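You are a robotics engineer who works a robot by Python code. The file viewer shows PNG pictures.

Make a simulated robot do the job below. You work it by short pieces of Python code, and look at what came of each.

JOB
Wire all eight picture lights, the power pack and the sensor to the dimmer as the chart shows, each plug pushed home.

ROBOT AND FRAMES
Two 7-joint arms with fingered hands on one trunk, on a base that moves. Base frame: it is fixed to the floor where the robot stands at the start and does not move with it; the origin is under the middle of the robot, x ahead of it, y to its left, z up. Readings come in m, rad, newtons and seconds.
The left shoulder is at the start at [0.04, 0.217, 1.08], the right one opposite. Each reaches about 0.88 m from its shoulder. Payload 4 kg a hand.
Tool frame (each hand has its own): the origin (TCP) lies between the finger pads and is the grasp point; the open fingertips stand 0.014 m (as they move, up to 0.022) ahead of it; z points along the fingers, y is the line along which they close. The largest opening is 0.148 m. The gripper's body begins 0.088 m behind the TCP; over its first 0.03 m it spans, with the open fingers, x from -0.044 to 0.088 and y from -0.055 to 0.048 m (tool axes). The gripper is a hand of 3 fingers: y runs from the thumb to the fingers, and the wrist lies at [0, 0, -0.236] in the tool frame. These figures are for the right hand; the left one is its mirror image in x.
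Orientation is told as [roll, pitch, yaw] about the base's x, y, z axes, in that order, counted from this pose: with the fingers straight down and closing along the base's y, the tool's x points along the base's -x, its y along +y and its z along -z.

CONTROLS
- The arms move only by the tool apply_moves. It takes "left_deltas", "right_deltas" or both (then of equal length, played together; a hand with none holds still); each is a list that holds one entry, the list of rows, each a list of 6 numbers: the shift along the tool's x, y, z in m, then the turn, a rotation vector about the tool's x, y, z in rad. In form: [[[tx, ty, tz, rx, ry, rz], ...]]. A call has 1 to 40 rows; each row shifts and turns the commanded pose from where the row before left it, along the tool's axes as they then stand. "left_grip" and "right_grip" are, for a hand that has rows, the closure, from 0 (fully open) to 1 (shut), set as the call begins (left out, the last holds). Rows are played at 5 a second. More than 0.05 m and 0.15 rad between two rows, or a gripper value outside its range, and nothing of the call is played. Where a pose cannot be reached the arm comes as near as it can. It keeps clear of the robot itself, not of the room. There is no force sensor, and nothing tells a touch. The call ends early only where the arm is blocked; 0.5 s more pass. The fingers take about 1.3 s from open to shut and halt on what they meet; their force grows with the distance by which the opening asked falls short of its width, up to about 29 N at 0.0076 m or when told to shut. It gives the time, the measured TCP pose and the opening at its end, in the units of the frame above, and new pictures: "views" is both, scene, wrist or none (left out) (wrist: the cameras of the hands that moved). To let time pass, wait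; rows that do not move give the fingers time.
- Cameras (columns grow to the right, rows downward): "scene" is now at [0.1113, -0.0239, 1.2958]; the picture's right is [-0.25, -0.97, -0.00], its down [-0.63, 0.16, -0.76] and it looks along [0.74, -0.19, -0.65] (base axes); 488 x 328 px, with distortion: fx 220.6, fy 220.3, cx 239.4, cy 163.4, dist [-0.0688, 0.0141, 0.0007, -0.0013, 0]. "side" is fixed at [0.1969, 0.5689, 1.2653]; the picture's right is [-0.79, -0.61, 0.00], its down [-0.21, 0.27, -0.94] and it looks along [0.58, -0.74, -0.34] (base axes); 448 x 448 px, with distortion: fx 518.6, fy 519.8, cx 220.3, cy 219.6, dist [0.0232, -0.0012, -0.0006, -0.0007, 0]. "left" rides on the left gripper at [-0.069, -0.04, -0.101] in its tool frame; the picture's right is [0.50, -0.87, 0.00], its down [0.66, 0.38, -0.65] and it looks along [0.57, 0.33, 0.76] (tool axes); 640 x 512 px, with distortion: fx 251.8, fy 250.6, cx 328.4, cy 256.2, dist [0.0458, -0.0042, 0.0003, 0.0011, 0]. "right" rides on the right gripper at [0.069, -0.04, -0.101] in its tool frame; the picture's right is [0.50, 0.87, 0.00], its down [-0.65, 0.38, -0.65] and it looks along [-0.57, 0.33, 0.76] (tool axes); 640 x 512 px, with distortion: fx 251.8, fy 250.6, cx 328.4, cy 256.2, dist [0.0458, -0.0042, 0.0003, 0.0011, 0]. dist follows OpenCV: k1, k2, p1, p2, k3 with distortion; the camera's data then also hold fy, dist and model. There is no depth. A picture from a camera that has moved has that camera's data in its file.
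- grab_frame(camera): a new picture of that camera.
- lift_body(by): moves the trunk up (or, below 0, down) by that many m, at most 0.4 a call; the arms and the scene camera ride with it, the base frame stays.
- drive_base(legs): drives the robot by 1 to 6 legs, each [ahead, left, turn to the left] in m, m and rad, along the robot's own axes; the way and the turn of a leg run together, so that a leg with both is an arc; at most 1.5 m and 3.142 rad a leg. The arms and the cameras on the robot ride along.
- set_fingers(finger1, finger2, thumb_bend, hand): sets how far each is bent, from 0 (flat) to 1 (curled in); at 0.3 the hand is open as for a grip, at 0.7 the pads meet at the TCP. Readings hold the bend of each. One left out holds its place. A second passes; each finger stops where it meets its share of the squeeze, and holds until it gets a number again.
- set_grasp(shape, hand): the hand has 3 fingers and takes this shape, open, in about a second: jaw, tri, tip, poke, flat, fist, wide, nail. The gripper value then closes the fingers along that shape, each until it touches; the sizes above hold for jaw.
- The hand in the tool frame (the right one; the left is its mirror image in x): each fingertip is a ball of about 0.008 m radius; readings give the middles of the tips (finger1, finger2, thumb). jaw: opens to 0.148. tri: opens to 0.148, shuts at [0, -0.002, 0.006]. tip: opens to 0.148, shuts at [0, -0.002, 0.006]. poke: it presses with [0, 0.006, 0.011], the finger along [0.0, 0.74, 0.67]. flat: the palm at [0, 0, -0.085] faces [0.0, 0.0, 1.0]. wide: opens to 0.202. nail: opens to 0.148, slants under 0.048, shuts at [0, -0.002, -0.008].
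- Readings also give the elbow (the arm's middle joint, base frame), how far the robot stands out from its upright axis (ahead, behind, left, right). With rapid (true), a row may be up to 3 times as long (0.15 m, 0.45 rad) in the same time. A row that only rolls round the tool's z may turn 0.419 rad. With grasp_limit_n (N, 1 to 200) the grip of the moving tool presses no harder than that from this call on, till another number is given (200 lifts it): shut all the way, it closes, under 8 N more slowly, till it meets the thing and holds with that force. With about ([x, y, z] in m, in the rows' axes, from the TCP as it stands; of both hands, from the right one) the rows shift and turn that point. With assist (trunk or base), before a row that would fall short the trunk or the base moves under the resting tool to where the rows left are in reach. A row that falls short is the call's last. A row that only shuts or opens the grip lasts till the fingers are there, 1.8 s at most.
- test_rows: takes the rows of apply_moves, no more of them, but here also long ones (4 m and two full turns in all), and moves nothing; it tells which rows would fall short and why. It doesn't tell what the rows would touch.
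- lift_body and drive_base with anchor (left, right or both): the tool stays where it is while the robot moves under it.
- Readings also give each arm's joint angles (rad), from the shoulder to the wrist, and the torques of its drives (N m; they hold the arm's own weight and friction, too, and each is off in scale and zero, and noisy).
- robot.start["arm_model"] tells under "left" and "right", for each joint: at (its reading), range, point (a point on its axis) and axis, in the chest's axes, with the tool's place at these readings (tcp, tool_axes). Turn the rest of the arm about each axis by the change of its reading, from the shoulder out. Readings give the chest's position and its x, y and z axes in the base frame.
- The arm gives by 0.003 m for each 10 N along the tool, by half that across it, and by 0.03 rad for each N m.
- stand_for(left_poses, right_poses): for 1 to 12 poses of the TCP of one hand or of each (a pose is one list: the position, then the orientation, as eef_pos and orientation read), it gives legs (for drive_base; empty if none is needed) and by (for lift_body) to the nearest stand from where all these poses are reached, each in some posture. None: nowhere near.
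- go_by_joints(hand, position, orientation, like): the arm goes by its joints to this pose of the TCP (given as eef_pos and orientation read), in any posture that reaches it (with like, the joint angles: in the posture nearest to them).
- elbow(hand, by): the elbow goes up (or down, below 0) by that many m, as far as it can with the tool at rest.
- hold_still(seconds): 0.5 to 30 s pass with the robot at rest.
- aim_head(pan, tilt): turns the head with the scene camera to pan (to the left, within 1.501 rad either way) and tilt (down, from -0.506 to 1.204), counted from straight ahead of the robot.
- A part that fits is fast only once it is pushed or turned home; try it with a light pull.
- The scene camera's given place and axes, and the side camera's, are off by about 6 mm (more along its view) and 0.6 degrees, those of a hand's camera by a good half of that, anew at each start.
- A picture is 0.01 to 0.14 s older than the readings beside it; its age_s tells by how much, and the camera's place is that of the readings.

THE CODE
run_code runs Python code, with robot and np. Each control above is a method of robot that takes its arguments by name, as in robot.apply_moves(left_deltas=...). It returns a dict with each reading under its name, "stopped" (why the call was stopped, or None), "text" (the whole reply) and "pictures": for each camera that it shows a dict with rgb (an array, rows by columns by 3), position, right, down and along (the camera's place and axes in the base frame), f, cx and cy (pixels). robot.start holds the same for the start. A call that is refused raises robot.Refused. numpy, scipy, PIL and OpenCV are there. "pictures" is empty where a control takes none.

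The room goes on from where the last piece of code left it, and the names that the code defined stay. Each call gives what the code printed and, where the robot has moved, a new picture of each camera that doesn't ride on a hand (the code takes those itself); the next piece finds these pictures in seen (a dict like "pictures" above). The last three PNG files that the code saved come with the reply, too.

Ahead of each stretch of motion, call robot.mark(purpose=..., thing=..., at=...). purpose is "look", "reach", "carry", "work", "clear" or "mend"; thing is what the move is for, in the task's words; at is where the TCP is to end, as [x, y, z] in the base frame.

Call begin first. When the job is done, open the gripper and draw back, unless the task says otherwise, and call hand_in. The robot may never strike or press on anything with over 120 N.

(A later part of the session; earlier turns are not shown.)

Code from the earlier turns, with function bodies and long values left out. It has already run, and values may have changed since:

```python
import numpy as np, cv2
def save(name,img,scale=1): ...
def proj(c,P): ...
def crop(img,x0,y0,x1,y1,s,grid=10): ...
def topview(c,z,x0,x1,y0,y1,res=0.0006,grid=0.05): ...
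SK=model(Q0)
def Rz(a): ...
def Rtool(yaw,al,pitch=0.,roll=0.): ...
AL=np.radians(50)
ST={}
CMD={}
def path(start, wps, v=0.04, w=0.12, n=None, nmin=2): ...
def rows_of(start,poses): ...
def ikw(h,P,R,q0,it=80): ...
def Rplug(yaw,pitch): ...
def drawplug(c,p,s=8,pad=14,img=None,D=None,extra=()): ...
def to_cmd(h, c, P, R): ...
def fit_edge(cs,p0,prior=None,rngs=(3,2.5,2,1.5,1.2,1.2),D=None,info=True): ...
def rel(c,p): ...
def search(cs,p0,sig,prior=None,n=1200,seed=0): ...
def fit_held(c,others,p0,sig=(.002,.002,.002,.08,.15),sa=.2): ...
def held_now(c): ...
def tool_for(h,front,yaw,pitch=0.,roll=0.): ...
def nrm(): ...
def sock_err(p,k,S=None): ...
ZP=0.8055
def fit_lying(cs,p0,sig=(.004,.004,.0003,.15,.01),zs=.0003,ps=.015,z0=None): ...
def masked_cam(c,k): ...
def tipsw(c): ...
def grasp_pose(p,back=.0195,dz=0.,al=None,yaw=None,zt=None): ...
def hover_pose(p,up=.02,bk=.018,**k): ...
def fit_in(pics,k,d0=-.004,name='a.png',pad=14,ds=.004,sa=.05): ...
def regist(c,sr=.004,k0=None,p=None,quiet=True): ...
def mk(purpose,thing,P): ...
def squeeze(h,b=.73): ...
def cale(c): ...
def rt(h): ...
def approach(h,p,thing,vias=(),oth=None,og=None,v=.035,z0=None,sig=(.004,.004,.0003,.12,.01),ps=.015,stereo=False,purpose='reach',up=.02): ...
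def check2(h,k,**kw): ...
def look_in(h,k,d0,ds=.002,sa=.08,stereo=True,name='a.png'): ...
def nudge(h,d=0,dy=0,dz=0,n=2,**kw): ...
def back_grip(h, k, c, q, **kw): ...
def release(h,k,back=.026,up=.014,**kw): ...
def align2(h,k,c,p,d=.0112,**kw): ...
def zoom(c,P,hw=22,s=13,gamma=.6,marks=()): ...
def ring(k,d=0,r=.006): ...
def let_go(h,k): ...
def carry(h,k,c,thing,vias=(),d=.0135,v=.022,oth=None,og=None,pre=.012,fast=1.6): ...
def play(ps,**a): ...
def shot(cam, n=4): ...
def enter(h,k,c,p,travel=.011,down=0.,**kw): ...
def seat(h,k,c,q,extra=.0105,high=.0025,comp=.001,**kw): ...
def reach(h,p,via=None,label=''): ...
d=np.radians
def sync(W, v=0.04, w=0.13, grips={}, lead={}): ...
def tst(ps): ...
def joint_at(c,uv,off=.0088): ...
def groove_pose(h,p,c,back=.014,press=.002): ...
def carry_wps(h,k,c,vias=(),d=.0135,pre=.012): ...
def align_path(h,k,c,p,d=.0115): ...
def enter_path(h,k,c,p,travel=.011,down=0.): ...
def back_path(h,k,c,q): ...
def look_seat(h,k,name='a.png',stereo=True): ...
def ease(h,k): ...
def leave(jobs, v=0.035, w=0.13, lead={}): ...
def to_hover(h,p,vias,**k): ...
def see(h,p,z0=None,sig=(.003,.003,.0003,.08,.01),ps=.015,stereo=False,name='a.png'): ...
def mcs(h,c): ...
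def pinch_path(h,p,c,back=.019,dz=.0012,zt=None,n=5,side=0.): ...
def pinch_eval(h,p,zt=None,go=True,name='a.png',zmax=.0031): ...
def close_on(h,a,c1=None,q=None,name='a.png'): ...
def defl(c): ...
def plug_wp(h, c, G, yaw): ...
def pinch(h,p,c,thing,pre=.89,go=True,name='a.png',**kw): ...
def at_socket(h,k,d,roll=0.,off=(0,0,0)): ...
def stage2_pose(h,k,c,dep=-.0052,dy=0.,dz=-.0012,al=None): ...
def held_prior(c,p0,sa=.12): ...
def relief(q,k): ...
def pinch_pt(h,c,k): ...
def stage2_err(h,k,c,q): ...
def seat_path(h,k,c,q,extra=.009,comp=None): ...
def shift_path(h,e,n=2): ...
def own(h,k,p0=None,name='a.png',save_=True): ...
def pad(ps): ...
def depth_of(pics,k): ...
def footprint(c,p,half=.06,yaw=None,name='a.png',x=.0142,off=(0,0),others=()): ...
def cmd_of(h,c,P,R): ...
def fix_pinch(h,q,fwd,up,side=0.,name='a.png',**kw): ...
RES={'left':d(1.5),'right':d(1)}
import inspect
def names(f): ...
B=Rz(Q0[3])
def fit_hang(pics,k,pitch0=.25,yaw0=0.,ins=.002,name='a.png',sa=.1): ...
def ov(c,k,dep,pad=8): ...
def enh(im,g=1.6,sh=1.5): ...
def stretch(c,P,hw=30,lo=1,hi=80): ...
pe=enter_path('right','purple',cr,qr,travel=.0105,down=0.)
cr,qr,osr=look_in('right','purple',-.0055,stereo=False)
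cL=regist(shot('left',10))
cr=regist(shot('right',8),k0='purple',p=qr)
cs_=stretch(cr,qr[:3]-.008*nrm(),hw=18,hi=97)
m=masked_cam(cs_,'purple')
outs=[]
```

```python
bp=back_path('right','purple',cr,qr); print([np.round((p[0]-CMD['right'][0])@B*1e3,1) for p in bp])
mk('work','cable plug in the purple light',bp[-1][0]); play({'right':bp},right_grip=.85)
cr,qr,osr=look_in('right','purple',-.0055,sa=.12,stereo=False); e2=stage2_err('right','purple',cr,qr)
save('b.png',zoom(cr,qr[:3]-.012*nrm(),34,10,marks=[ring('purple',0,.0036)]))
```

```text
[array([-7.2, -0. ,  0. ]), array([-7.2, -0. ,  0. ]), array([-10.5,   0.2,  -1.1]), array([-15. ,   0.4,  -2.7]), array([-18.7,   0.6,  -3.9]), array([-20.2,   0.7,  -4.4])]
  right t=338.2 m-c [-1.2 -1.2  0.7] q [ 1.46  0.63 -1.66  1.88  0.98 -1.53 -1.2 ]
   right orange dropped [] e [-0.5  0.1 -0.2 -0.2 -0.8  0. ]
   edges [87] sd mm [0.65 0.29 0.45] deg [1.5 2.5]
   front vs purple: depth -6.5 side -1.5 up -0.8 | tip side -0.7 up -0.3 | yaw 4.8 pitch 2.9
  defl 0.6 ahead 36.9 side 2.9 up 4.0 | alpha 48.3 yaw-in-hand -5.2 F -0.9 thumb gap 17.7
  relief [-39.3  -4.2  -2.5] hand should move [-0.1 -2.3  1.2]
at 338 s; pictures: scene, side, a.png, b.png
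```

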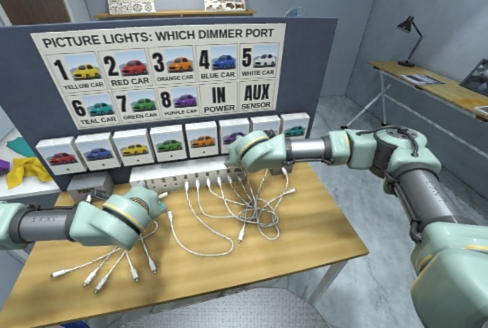

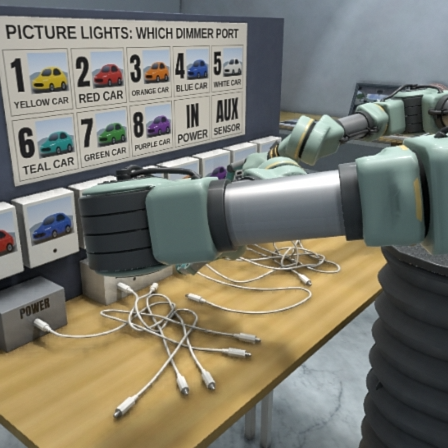

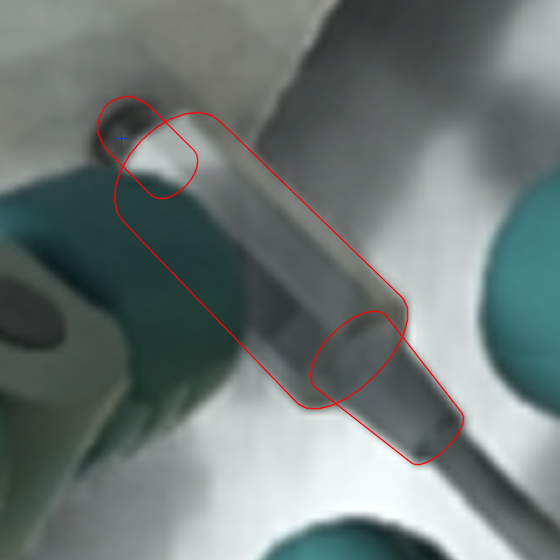

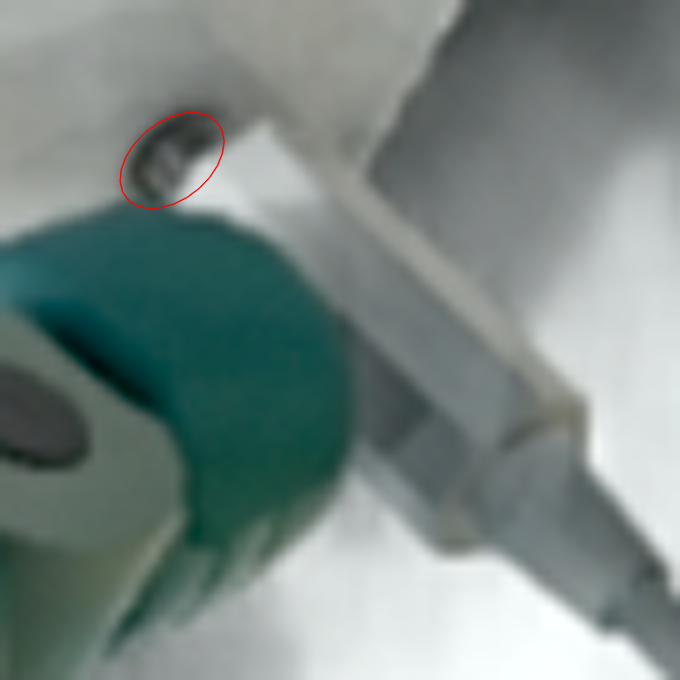

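```python
cr_a=cr
play({'right':shift_path('right',[0,-.0012,-.0025],n=2)}); squeeze('right')
cr,qr,osr=look_in('right','purple',-.0055,sa=.12,stereo=False); e2=stage2_err('right','purple',cr,qr); print(rt('right'),np.round((tipsw(cr)-SK['purple'])@B*1e3,1))
ps=seat_path('right','purple',cr,qr); print([np.round((p[0]-CMD['right'][0])@B*1e3,1) for p in ps])
```

```text
right t=339.1 m-c [-1.2 -2.  -0.7] q [ 1.46  0.63 -1.66  1.88  0.98 -1.52 -1.2 ]
   tips [[7.5, 1.7, 4.2], [-8.1, 1.7, 3.8], [0.1, -19.8, 5.4]]
   right orange dropped [] e [-0.4 -0.4 -0.1  0.5 -0.5  0.3]
   edges [45] sd mm [0.83 0.33 0.53] deg [1.9 2.8]
   front vs purple: depth -6.1 side -0.7 up -0.1 | tip side -0.1 up -0.3 | yaw 3.2 pitch -0.9
  defl 2.8 ahead 35.5 side 1.1 up 2.4 | alpha 52.0 yaw-in-hand -3.6 F 2.0 thumb gap 19.0
  relief [-39.   -2.5   0.4] hand should move [ 1.6 -0.2  6.4]
r [7.3 7.9] t [2.3 2.6] z [4.2 3.8] [[-41.5  -9.4  -2.1]
 [-41.7   6.2  -1.9]
 [-27.   -2.1  13.8]]
[array([2.8, 1.3, 0.4]), array([4.6, 2.1, 0.7]), array([6.8, 2.1, 0.9]), array([10.4,  2.1,  1.1]), array([14.1,  2.1,  1.4]), array([17.2,  2.1,  1.6]), array([19.1,  2.1,  1.7])]
at 340 s; pictures: scene, side, a.png
```

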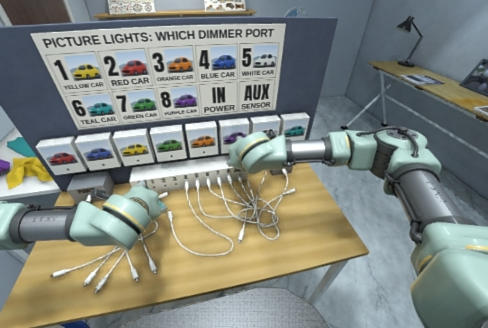

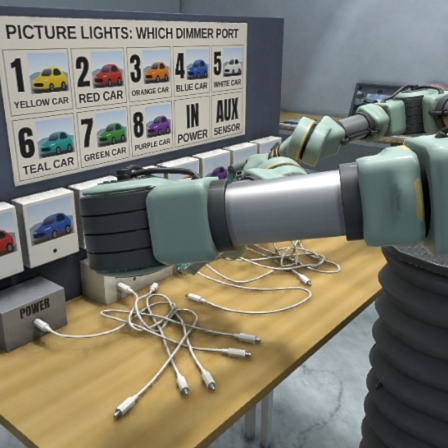

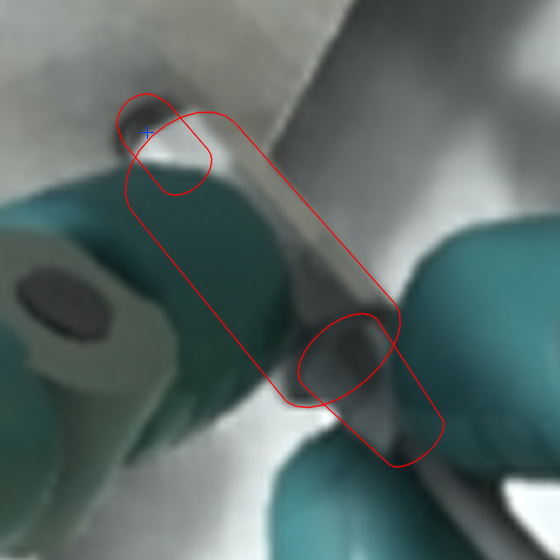

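```python
mk('work','cable plug home in the purple light',ps[-1][0]); play({'right':ps})
o=look_seat('right','purple',name='a.png',stereo=False); cr=o[0]
```

```text
right t=341.9 m-c [-10.3  -0.4  -0.8] q [ 1.46  0.61 -1.66  1.82  0.99 -1.48 -1.25]
   right orange dropped [] e [ 0.2  0.3  0.  -0.4  0.3 -0.2]
   edges [47] sd mm [1.68 0.32 0.46] deg [2.2 3.2]
   front vs purple: depth 0.3 side -0.0 up 0.1 | tip side 0.1 up -0.3 | yaw 0.9 pitch -2.4
  defl -0.7 ahead 32.7 side 1.3 up 5.1 | alpha 52.7 yaw-in-hand -1.1 F 18.9 thumb gap 7.7
   r [9.5 8.8] t [ 0.2 -0.9] z [3.9 3.7] pinch [-32.6   0.8  -3.6]
at 342 s; pictures: scene, side, a.png
```

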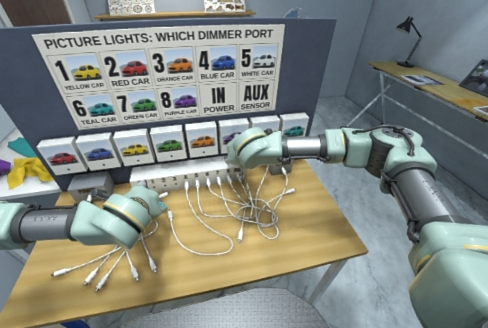

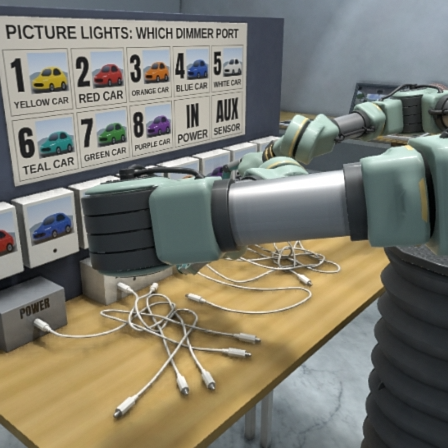

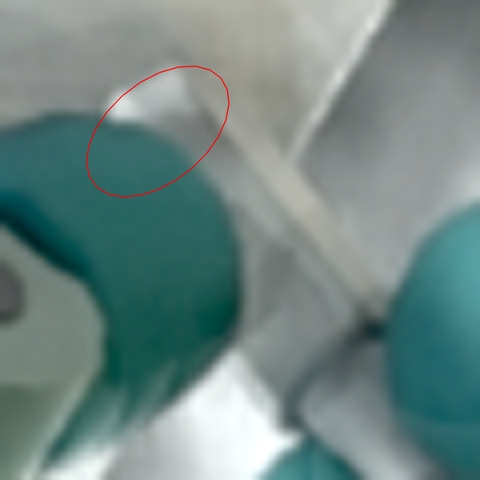

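```python
Rr=Rtool(d(0),AL)
ps=leave({'right':('purple',[(np.array([.79,-.28,.975]),Rr),(np.array([.72,-.235,.965]),Rr)])},v=.03)
if tst(ps):
    mk('clear','purple light plug',ps['right'][-1][0]); play(ps,right_grip=.86)
    cr=regist(shot('right',10)); HR=cr
    save('a.png',cr['rgb'],2); save('b.png',topview(cale(cr),ZP,.57,.88,-.50,-.16,res=.00028,grid=.02)); save('c.png',depth_of([cr],'purple'))
```

```text
10 rows: every row is in reach
right fingertips at the last pose, as now bent (base frame): [[0.718, -0.245, 0.959], [0.718, -0.23, 0.959], [0.735, -0.237, 0.976]]
  right t=345.0 m-c [-0.3 -2.1 -0.4] q [ 1.6   0.5  -1.73  2.34  1.35 -2.09 -0.6 ]
   right p1,green,orange dropped [] e [ 1.2 -0.7 -0.   1.   1.3  1.3]
   front vs purple: depth -0.0 side -0.3 up -0.0 | tip side -0.3 up -0.0 | yaw 0.3 pitch 0.1
at 345 s; pictures: scene, side, a.png, b.png, c.png
```

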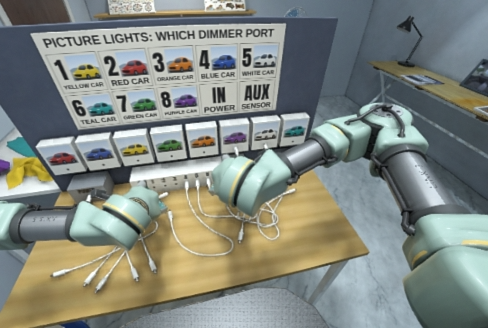

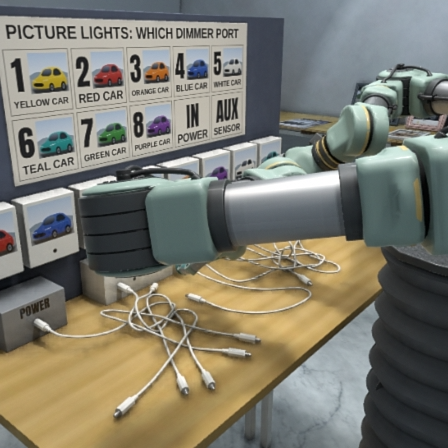

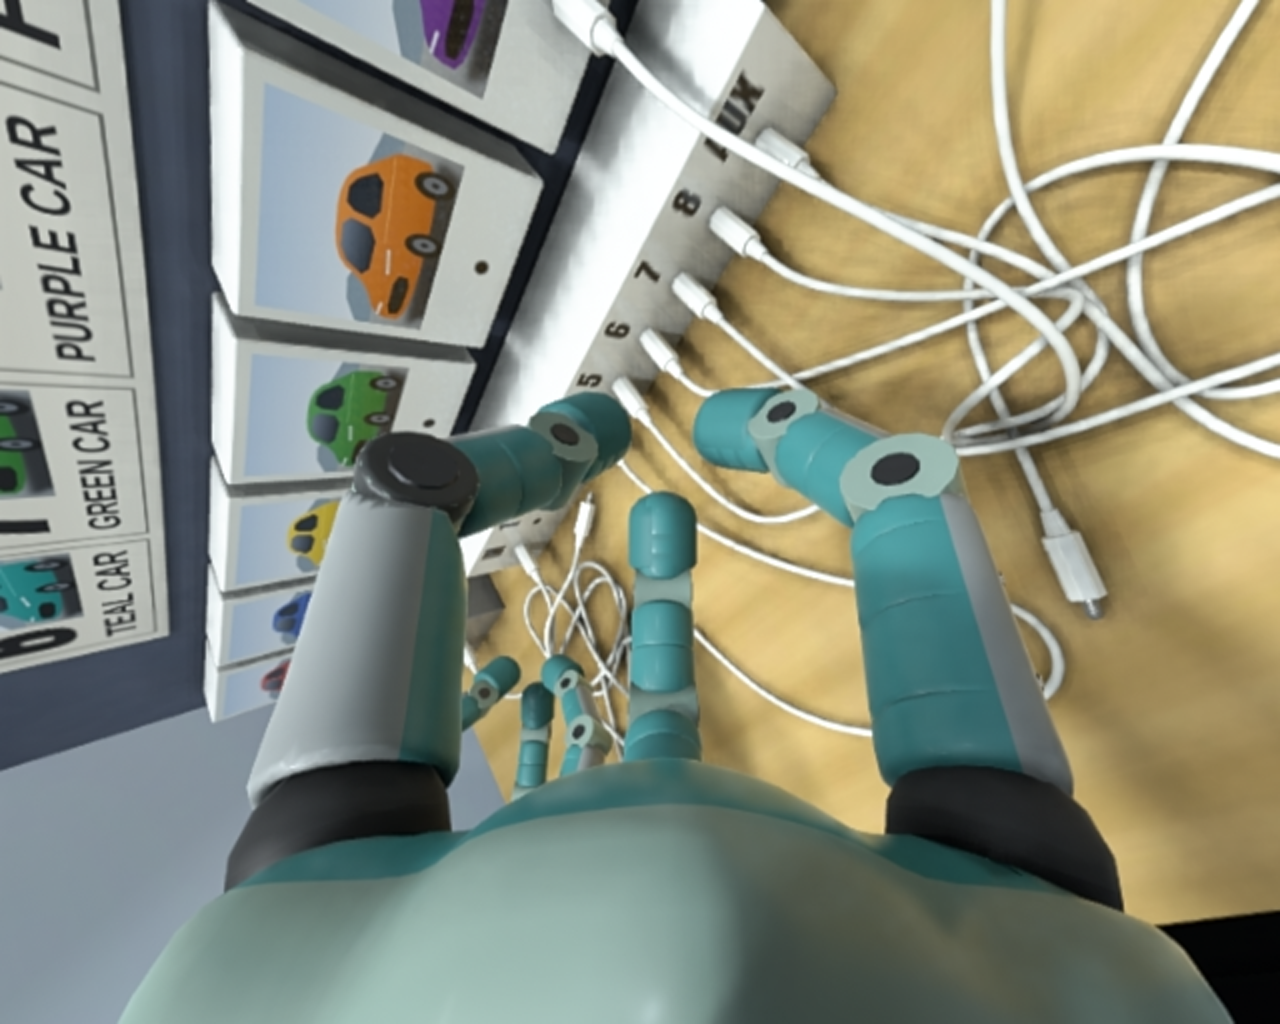

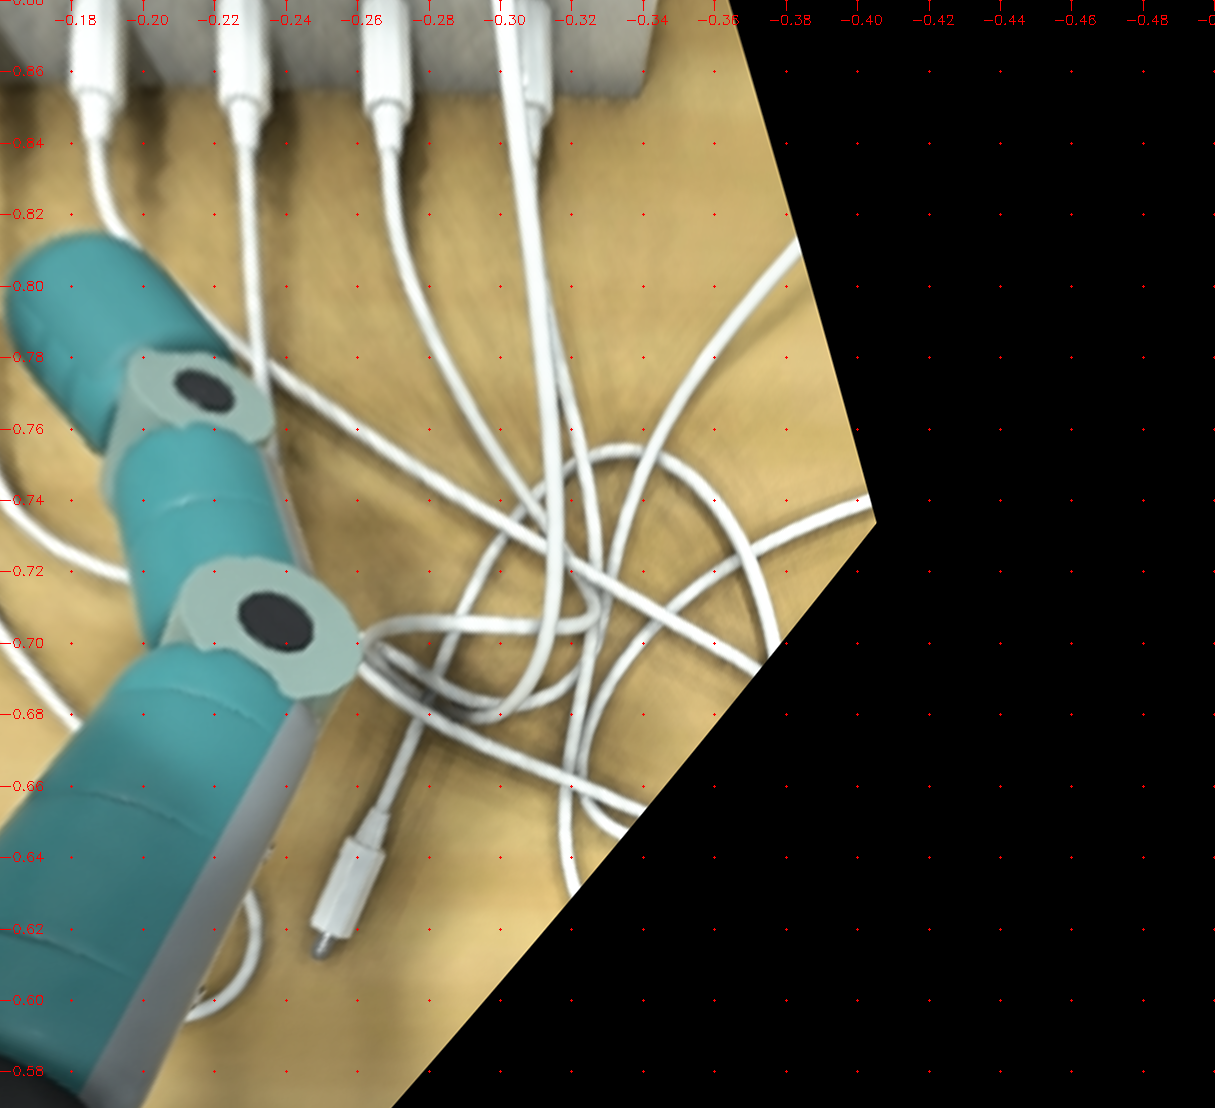

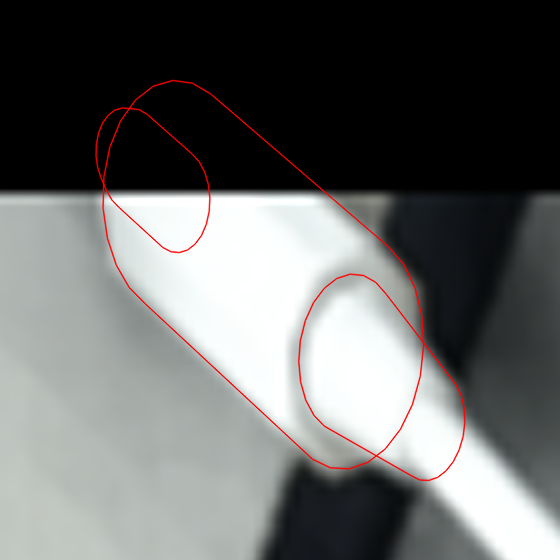

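```python
sd=shot('side',12); sc=shot('scene',12)
pf,_=fit_lying([sd,sc],np.array([.592,-.02,ZP,d(197),0])); pe_,_=fit_lying([sd,sc],np.array([.578,.022,ZP,d(200),0]))
def try_pose(h,P,yaw,al,vias=None):
    Pc,Rc=CMD[h]; y0=np.arctan2(Rc[1,2],Rc[0,2])
    wps=[(Pc+(np.array(P)+[0,0,.08]-Pc)*a,Rtool(y0+(yaw-y0)*a,al)) for a in(.33,.66,1)]+[(np.array(P),Rtool(yaw,al))]
    ps=path(CMD[h],wps,v=.045,w=.14); r=robot.test_rows(**{h+'_deltas':[rows_of(CMD[h],ps)[:40]]})
    print(h,round(np.degrees(yaw)),round(np.degrees(al)),len(ps),r['text'].split('\n'+h+' fingertips')[0][:420].replace('\n',' | '))
G=pf[:3]-.0195*Rz(pf[3])[:,0]+[0,0,.012]
for y in(-163,-150,-135):
    for al in(50,40): try_pose('left',G,d(y),d(al))
print(AL, robot.start['arm_model']['left'] if False else [j.get('range') for j in robot.start['arm_model']['left']['joints']] if 'joints' in robot.start['arm_model']['left'] else robot.start['arm_model']['left'])
```

```text
edges [71, 48] sd mm [0.47 0.36 0.26] deg [1.2 0.7]
front [ 0.5906 -0.0217  0.8056] yaw 200.0 pitch -0.1
   edges [68, 48] sd mm [0.43 0.35 0.25] deg [1.2 0.7]
front [0.5802 0.0213 0.8056] yaw 203.4 pitch 0.1
left -163 50 24 every row is in reach
left -163 40 24 left hand would fall short: row 17, 18, 19, 20, 21, 22, 23, 24 (row 17: joint 5, 6, 7 at its end (1 is at the shoulder); short by 0.004 m and 0.07 rad; another posture of the arm reaches the last pose; with assist the robot looks for a place from which the rows are in reach)
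left -150 50 22 every row is in reach
left -150 40 23 left hand would fall short: row 18, 19, 20, 21, 22, 23 (row 18: joint 5, 6, 7 at its end (1 is at the shoulder); short by 0.007 m and 0.122 rad; another posture of the arm reaches the last pose; with assist the robot looks for a place from which the rows are in reach)
left -135 50 21 every row is in reach
left -135 40 21 left hand would fall short: row 18, 19, 20, 21 (row 18: joint 5, 7 at its end (1 is at the shoulder); short by 0.003 m and 0.122 rad; another posture of the arm reaches the last pose; with assist the robot looks for a place from which the rows are in reach)
0.8726646259971648 {'at': [2.09841, 0.1857, -1.57446, 1.47149, -1.78914, 2.11447, -0.97512], 'range': [[-1.15192, 2.96706], [-0.40143, 2.56563], [-2.56563, 2.56563], [0.03491, 2.51327], [-2.86234, 2.86234], [-2.86234, 2.86234], [-3.00197, 3.00197]], 'point': [[0.036, 0.1479, 0.0008], [0.036, 0.218, 0.0007], [0.1288, 0.2383, 0.0552], [0.3503, 0.2562, 0.1852], [0.3969, 0.1794, 0.2123], [0.443, -0.0019, 0.2389], [0.4434, -0.002, 0.1839]], 'axis': [[0.0, -1.0, 0.0013], [-0.5067, 0.0012, 0.8621], [-0.8473, -0.1853, -0.4977], [0.5061, 0.0024, -0.8625], [-0.2443, 0.9594, -0.1407], [0.4821, 0.7177, 0.5024], [-0.0067, 0.0014, 1.0]], 'slides': [False, False, False, False, False, False, False], 'tcp': [0.4446, -0.0022, 0.0032], 'tool_axes': [[-1.0, -0.0005, -0.0067], [-0.0005, 1.0, -0.0014], [0.0067, -0.0014, -1.0]]}
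at 345 s; pictures: scene, side
```

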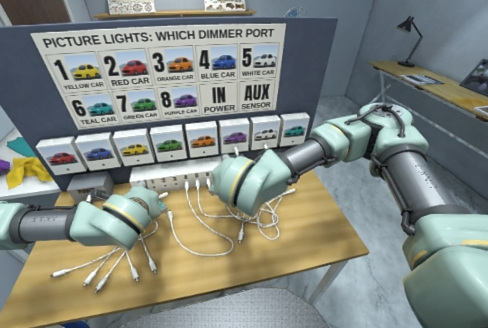

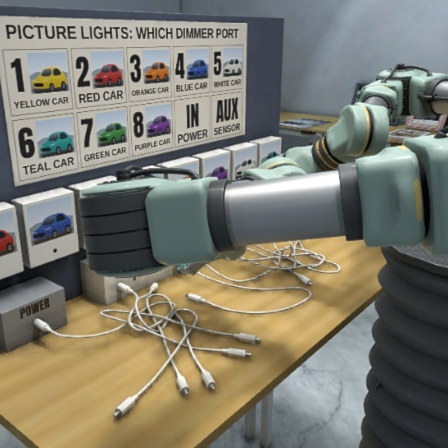

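```python
def chain(h,wps,per=1):
    rows=rows_of(CMD[h],wps); r=robot.test_rows(**{h+'_deltas':[rows]}); print(len(rows),r['text'].split('\n'+h+' fingertips')[0][:600].replace('\n',' | ')); return r
def W(P,yaw,pitch=0): return (np.array(P,float),Rtool(d(yaw),AL+d(pitch)))
Hf=hover_pose(pf)
app=[W((.70,-.04,.915),-50),W((.66,-.03,.90),-105),W((.635,-.01,.865),-150),Hf,grasp_pose(pf)]
ext=[W((.565,-.045,.822),-150),W((.54,-.11,.855),-135,8),W((.53,-.19,.92),-125,18),W((.53,-.26,1.01),-120,26),W((.53,-.31,1.11),-115,33),W((.53,-.35,1.21),-110,40)]
fin=[W((.60,-.33,1.12),-75,25),W((.70,-.27,1.02),-35,10),W((.80,-.21,.95),-5,0),W((.875,-.198,.932),0)]
r=chain('left',app+ext+fin)
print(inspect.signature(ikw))
q=np.array(ST['left_joint angles'])
for P,R in app+ext+fin:
    try:
        o=ikw('left',P,R,q); print(np.round(o[0],2),o[1:]); q=o[0]
    except Exception as ex: print(ex); break
save('a.png',footprint(sc,pf,half=.07,name=None,others=[pe_]))
```

```text
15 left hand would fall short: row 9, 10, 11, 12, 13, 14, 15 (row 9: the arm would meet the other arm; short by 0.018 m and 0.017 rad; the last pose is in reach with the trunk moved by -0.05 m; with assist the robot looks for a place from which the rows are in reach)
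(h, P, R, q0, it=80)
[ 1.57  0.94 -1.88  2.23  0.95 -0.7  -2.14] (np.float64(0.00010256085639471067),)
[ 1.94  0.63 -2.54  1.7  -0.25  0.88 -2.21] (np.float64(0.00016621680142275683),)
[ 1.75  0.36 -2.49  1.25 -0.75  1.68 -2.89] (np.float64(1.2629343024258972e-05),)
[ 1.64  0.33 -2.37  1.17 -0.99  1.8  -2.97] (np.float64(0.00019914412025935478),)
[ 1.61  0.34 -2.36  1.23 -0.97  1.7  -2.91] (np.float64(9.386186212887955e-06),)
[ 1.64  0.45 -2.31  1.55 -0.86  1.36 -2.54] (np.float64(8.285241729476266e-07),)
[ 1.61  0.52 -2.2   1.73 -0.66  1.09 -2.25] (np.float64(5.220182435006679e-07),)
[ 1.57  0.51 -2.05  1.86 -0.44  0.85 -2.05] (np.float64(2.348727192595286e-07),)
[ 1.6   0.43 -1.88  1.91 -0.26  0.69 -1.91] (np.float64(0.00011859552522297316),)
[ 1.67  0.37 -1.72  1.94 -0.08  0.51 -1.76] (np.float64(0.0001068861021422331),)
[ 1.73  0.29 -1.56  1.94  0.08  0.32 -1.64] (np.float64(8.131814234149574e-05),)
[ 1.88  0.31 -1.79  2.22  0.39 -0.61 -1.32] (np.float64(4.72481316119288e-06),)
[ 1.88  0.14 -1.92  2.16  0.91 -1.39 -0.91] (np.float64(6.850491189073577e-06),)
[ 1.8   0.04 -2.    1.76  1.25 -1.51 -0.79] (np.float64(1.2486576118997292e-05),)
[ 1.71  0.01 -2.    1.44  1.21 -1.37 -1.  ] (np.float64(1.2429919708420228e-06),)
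at 345 s; pictures: scene, side, a.png
```

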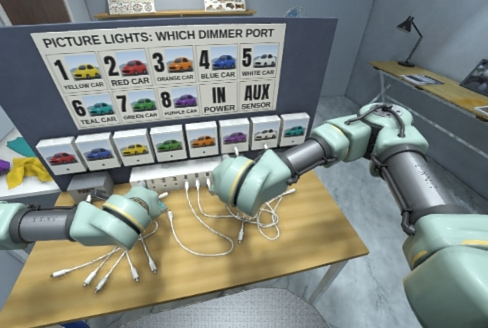

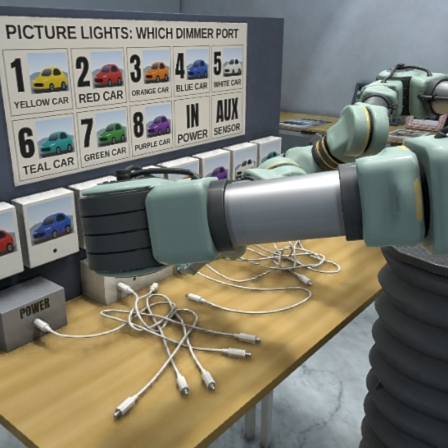

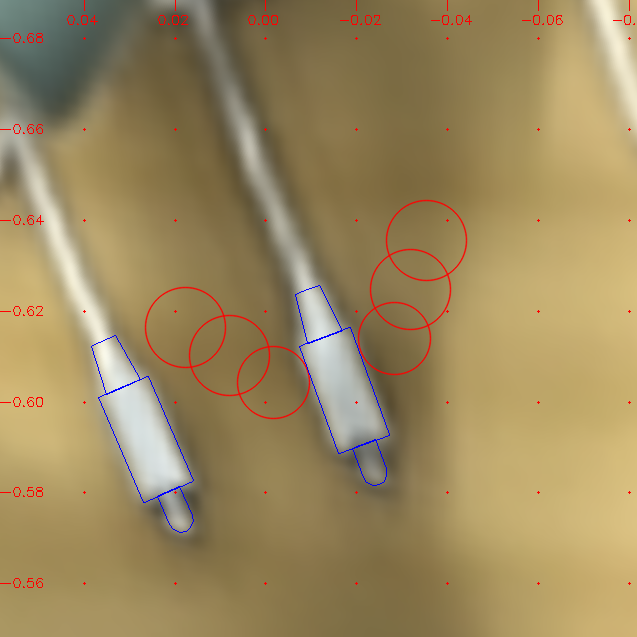

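```python
ps=sync({'left':app[:4],'right':[W((.70,-.42,1.0),-5),W((.69,-.60,1.0),-10)]},v=.035,w=.13)
if tst(ps):
    mk('reach','cable plug for the orange light',Hf[0]); play(ps,left_grip=.875)
    cl,pf=see('left',pf)
    chain('left',[grasp_pose(pf)]+ext+fin)
```

```text
23 rows: every row is in reach
left fingertips at the last pose, as now bent (base frame): [[0.631, -0.022, 0.824], [0.621, 0.004, 0.825], [0.611, -0.014, 0.843]]
right fingertips at the last pose, as now bent (base frame): [[0.685, -0.618, 0.988], [0.69, -0.586, 0.988], [0.705, -0.605, 1.009]]
  left t=351.9 m-c [-0.2 -0.5 -1.3] q [ 1.53  0.4  -2.12  1.15 -1.24  1.91 -2.9 ]
  right t=351.9 m-c [-0.5 -2.6 -0.5] q [ 1.6   1.56 -1.59  2.26  1.18 -1.24 -1.72]
   left  dropped [] e [0. 0. 0. 0. 0. 0.]
   edges [96] sd mm [0.35 0.1  0.33] deg [0.5 0.7]
front [ 0.5926 -0.0232  0.8054] yaw 200.4 pitch 0.1
11 every row is in reach
at 352 s; pictures: scene, side, a.png
```

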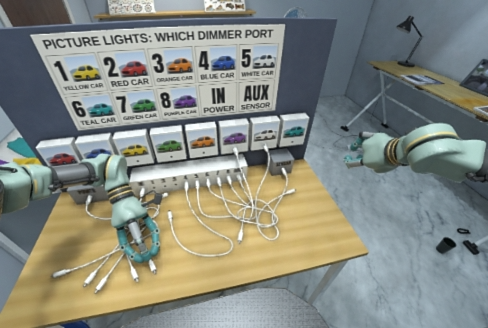

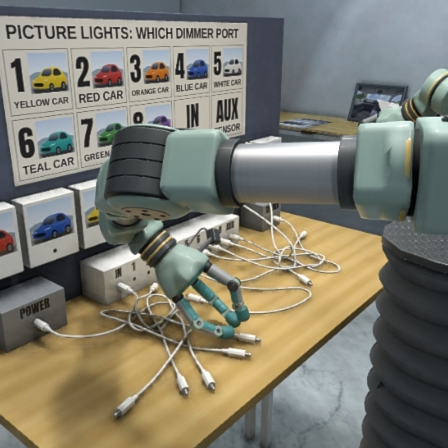

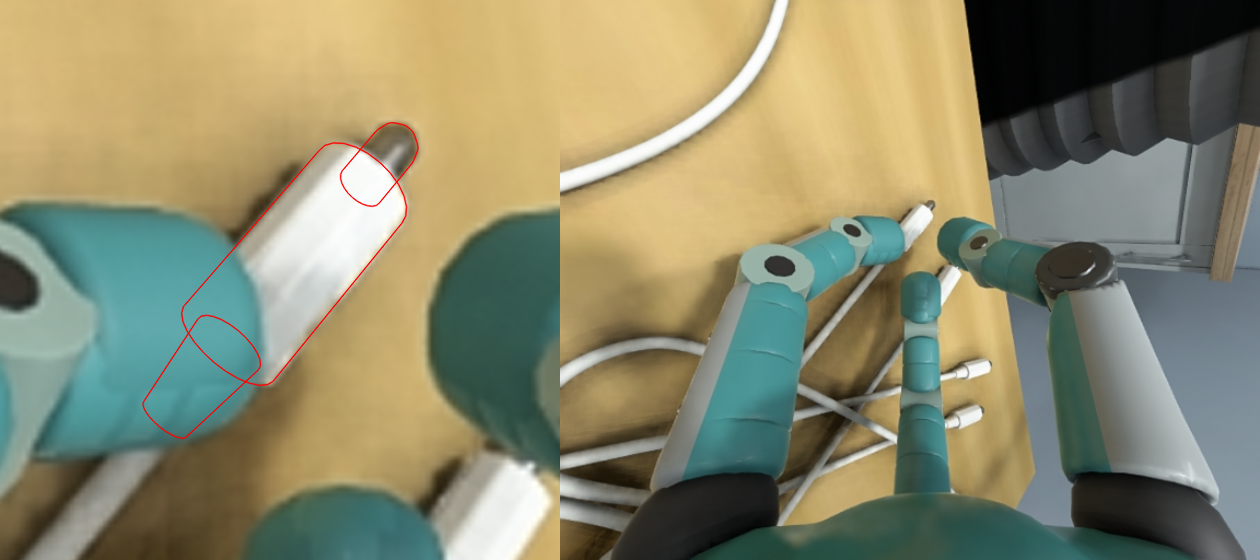

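```python
cl,pf2=pinch('left',pf,cl,'cable plug for the orange light',go=False,back=.0203,dz=.0010)
```

```text
settled m-c [-0.5  0.9 -3.2]
  left t=353.5 m-c [-0.5 -1.1  1.8] q [ 1.5   0.4  -2.1   1.2  -1.24  1.84 -2.84]
   left  dropped [] e [0. 0. 0. 0. 0. 0.]
   edges [101] sd mm [0.26 0.12 0.27] deg [0.4 0.6]
front [ 0.5945 -0.0258  0.8055] yaw 199.5 pitch 0.1
  settled m-c [ 1.6 -0.7 -1.2]
  left before squeeze: behind 20.4 side -0.1 tips above axis -0.5 defl 2.5 yaw err 0.7
  NOT squeezed
at 354 s; pictures: scene, side, a.png
```

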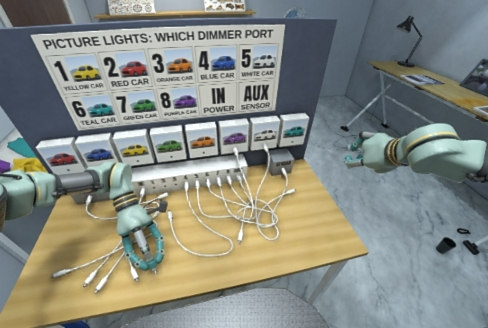

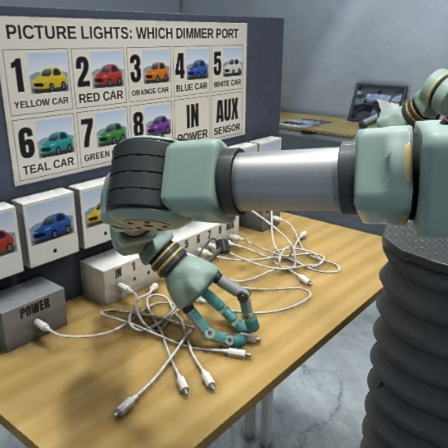

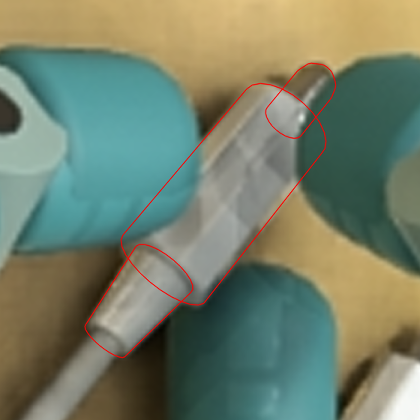

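```python
Pc,Rc=CMD['left']; play({'left':path(CMD['left'],[(Pc+[0,0,.0006],Rc)],n=2)})
cl,pf2=pinch_eval('left',pf2,go=False); print(rt('left'))
```

```text
left t=354.6 m-c [-0.4 -0.2  0.3] q [ 1.5   0.4  -2.1   1.2  -1.24  1.84 -2.84]
   left  dropped [] e [0. 0. 0. 0. 0. 0.]
   edges [106] sd mm [0.27 0.11 0.27] deg [0.4 0.6]
front [ 0.5936 -0.0244  0.8056] yaw 199.4 pitch 0.2
  settled m-c [ 0.2  0.7 -0.8]
  left before squeeze: behind 20.0 side 0.2 tips above axis 0.5 defl 0.8 yaw err 0.9
  NOT squeezed
r [14.7 15.8] t [0.2 1.2] z [5.6 6. ]
at 355 s; pictures: scene, side, a.png
```

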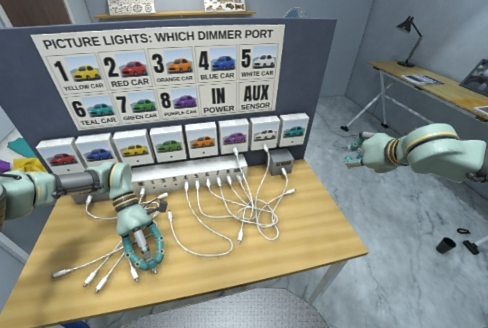

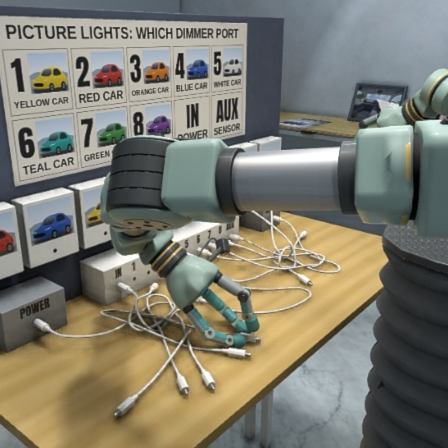

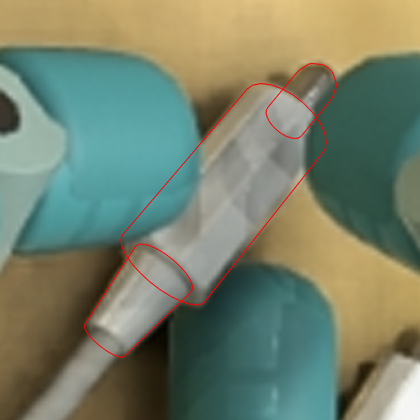

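```python
cl,ql=close_on('left',.020); print(rt('left'), ST['left_bend'])
```

```text
tips [[-10.5, 3.6, 6.2], [12.3, 4.4, 7.0], [0.0, -15.7, 5.7]]
   left  dropped [] e [0. 0. 0. 0. 0. 0.]
   edges [96] sd mm [0.38 0.15 0.41] deg [0.6 0.9]
front [ 0.5901 -0.0252  0.8066] yaw -159.7 pitch 1.2 | ahead 20.6 side -1.6 up -2.3 | alpha 48.9 yaw-in-hand -0.0
  after squeeze: defl 3.6
r [10.9 12.9] t [2.1 2.3] z [6.2 7. ] [0.68, 0.67, 0.65]
at 356 s; pictures: scene, side, a.png
```

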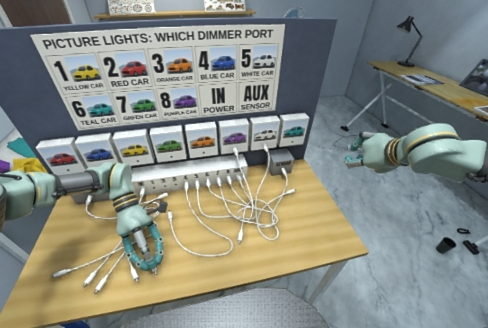

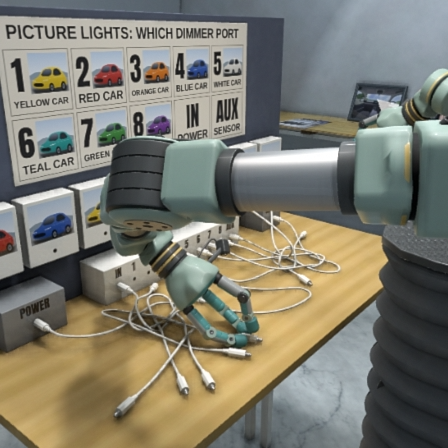

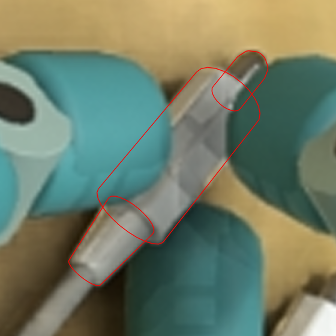

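```python
def pw(h,c,G,yaw,pitch=0.):
    X=Rplug(d(yaw),d(pitch))[:,0]; return to_cmd(h,c,*tool_for(h,np.array(G)+.02*X,d(yaw),d(pitch),0.))
def hold_look(h,name='b.png'):
    c=regist(shot(h,3)); q,cs_=fit_held(c,[],held_now(c),sig=(.002,.002,.002,.06,.06),sa=.08); print('  defl',defl(c),rt(h),'tau',np.round(ST[h+'_joint torques'],1)); 
    save(name,np.hstack([drawplug(cs_[0],q,pad=14),cv2.resize(c['rgb'],(700,560))])); return c,q
def heap_pic(name='a.png',box=(.5,.93,-.30,.33),res=.0007):
    sc=shot('scene',6); sd=shot('side',6); save(name,np.hstack([topview(cale(x),ZP,*box,res=res) for x in(sc,sd)])); return sc,sd
t=pw('left',cl,(.54,-.11,.845),-140,10); print(np.degrees(np.arccos(-t[1][2,2])))
wl=[pw('left',cl,(.57,-.036,.812),-157,2),pw('left',cl,(.542,-.075,.828),-148,6),pw('left',cl,(.535,-.12,.85),-143,10)]
ps={'left':path(CMD['left'],wl,v=.016,w=.08)}
if tst(ps):
    mk('carry','cable for the orange light, out of the heap',wl[-1][0]); play(ps)
    cl,ql=hold_look('left'); heap_pic()
```

```text
58.749860157536745
11 rows: every row is in reach
left fingertips at the last pose, as now bent (base frame): [[0.543, -0.128, 0.852], [0.528, -0.111, 0.851], [0.528, -0.126, 0.869]]
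  left t=358.2 m-c [-0.2 -0.6 -1.3] q [ 1.41  0.52 -1.87  1.63 -1.03  1.39 -2.18]
   left  dropped [] e [0. 0. 0. 0. 0. 0.]
   edges [73] sd mm [0.51 0.13 0.53] deg [1.  1.5]
front [ 0.5212 -0.1327  0.8499] yaw -141.7 pitch 9.7 | ahead 21.1 side -1.2 up -2.0 | alpha 48.9 yaw-in-hand -1.2
  defl 0.2 r [12.4 13.1] t [0.8 0.9] z [6.2 7.1] tau [16.2  1.5  5.3  0.9  0.7  0.4 -0.1]
at 358 s; pictures: scene, side, b.png, a.png
```

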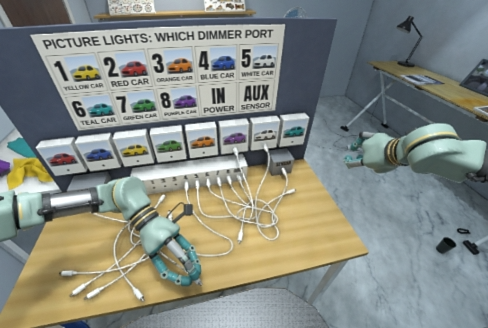

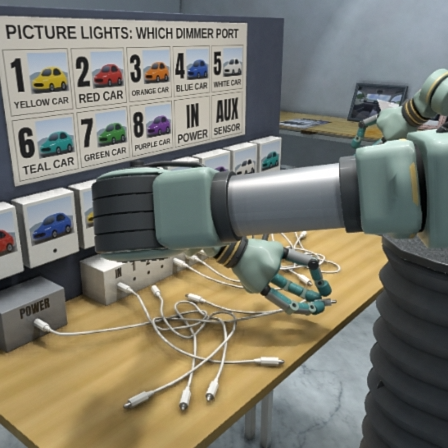

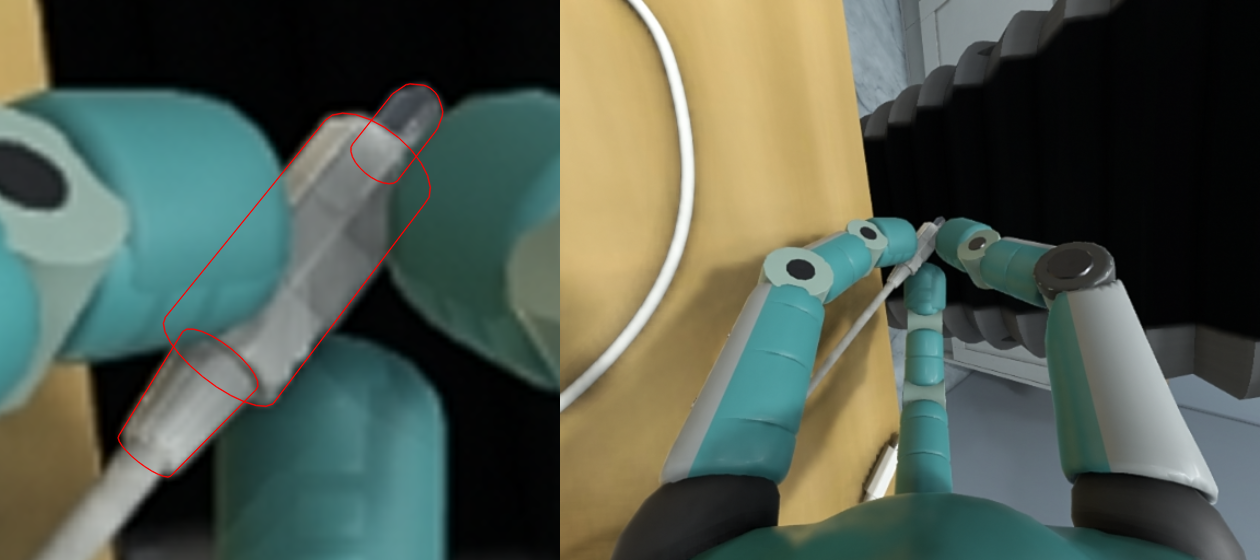

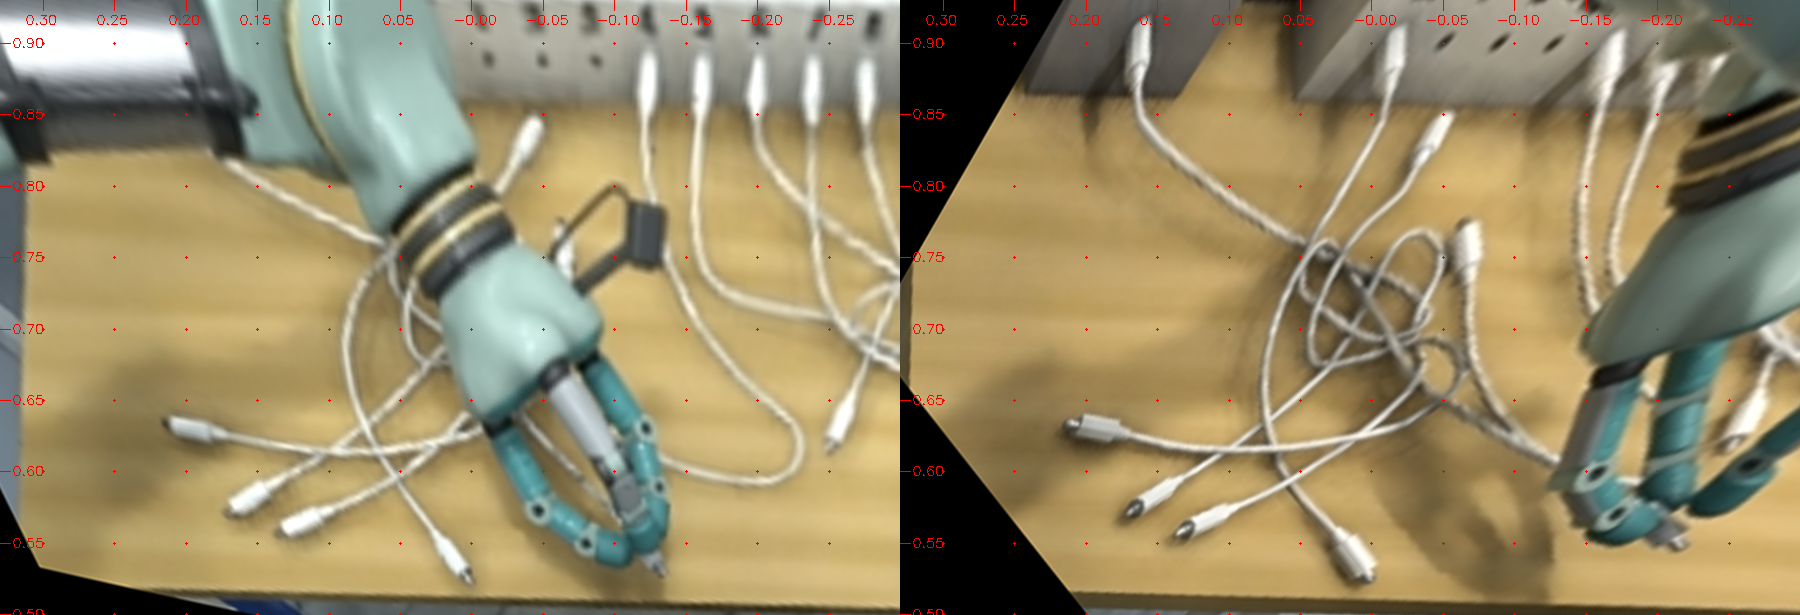

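```python
sd=shot('side',16); save('a.png',crop(sd['rgb'],20,270,300,420,6,grid=1000))
cR=regist(shot('right',10)); save('b.png',cR['rgb'],1.5)
print(np.round(mcs('left',cl)*1e3,1))
```

```text
right p2,p3,teal dropped [] e [ 0.5 -0.  -0.  -1.1  0.2  0.8]
[ 1.1  0.1 -3. ]
at 358 s; pictures: a.png, b.png
```

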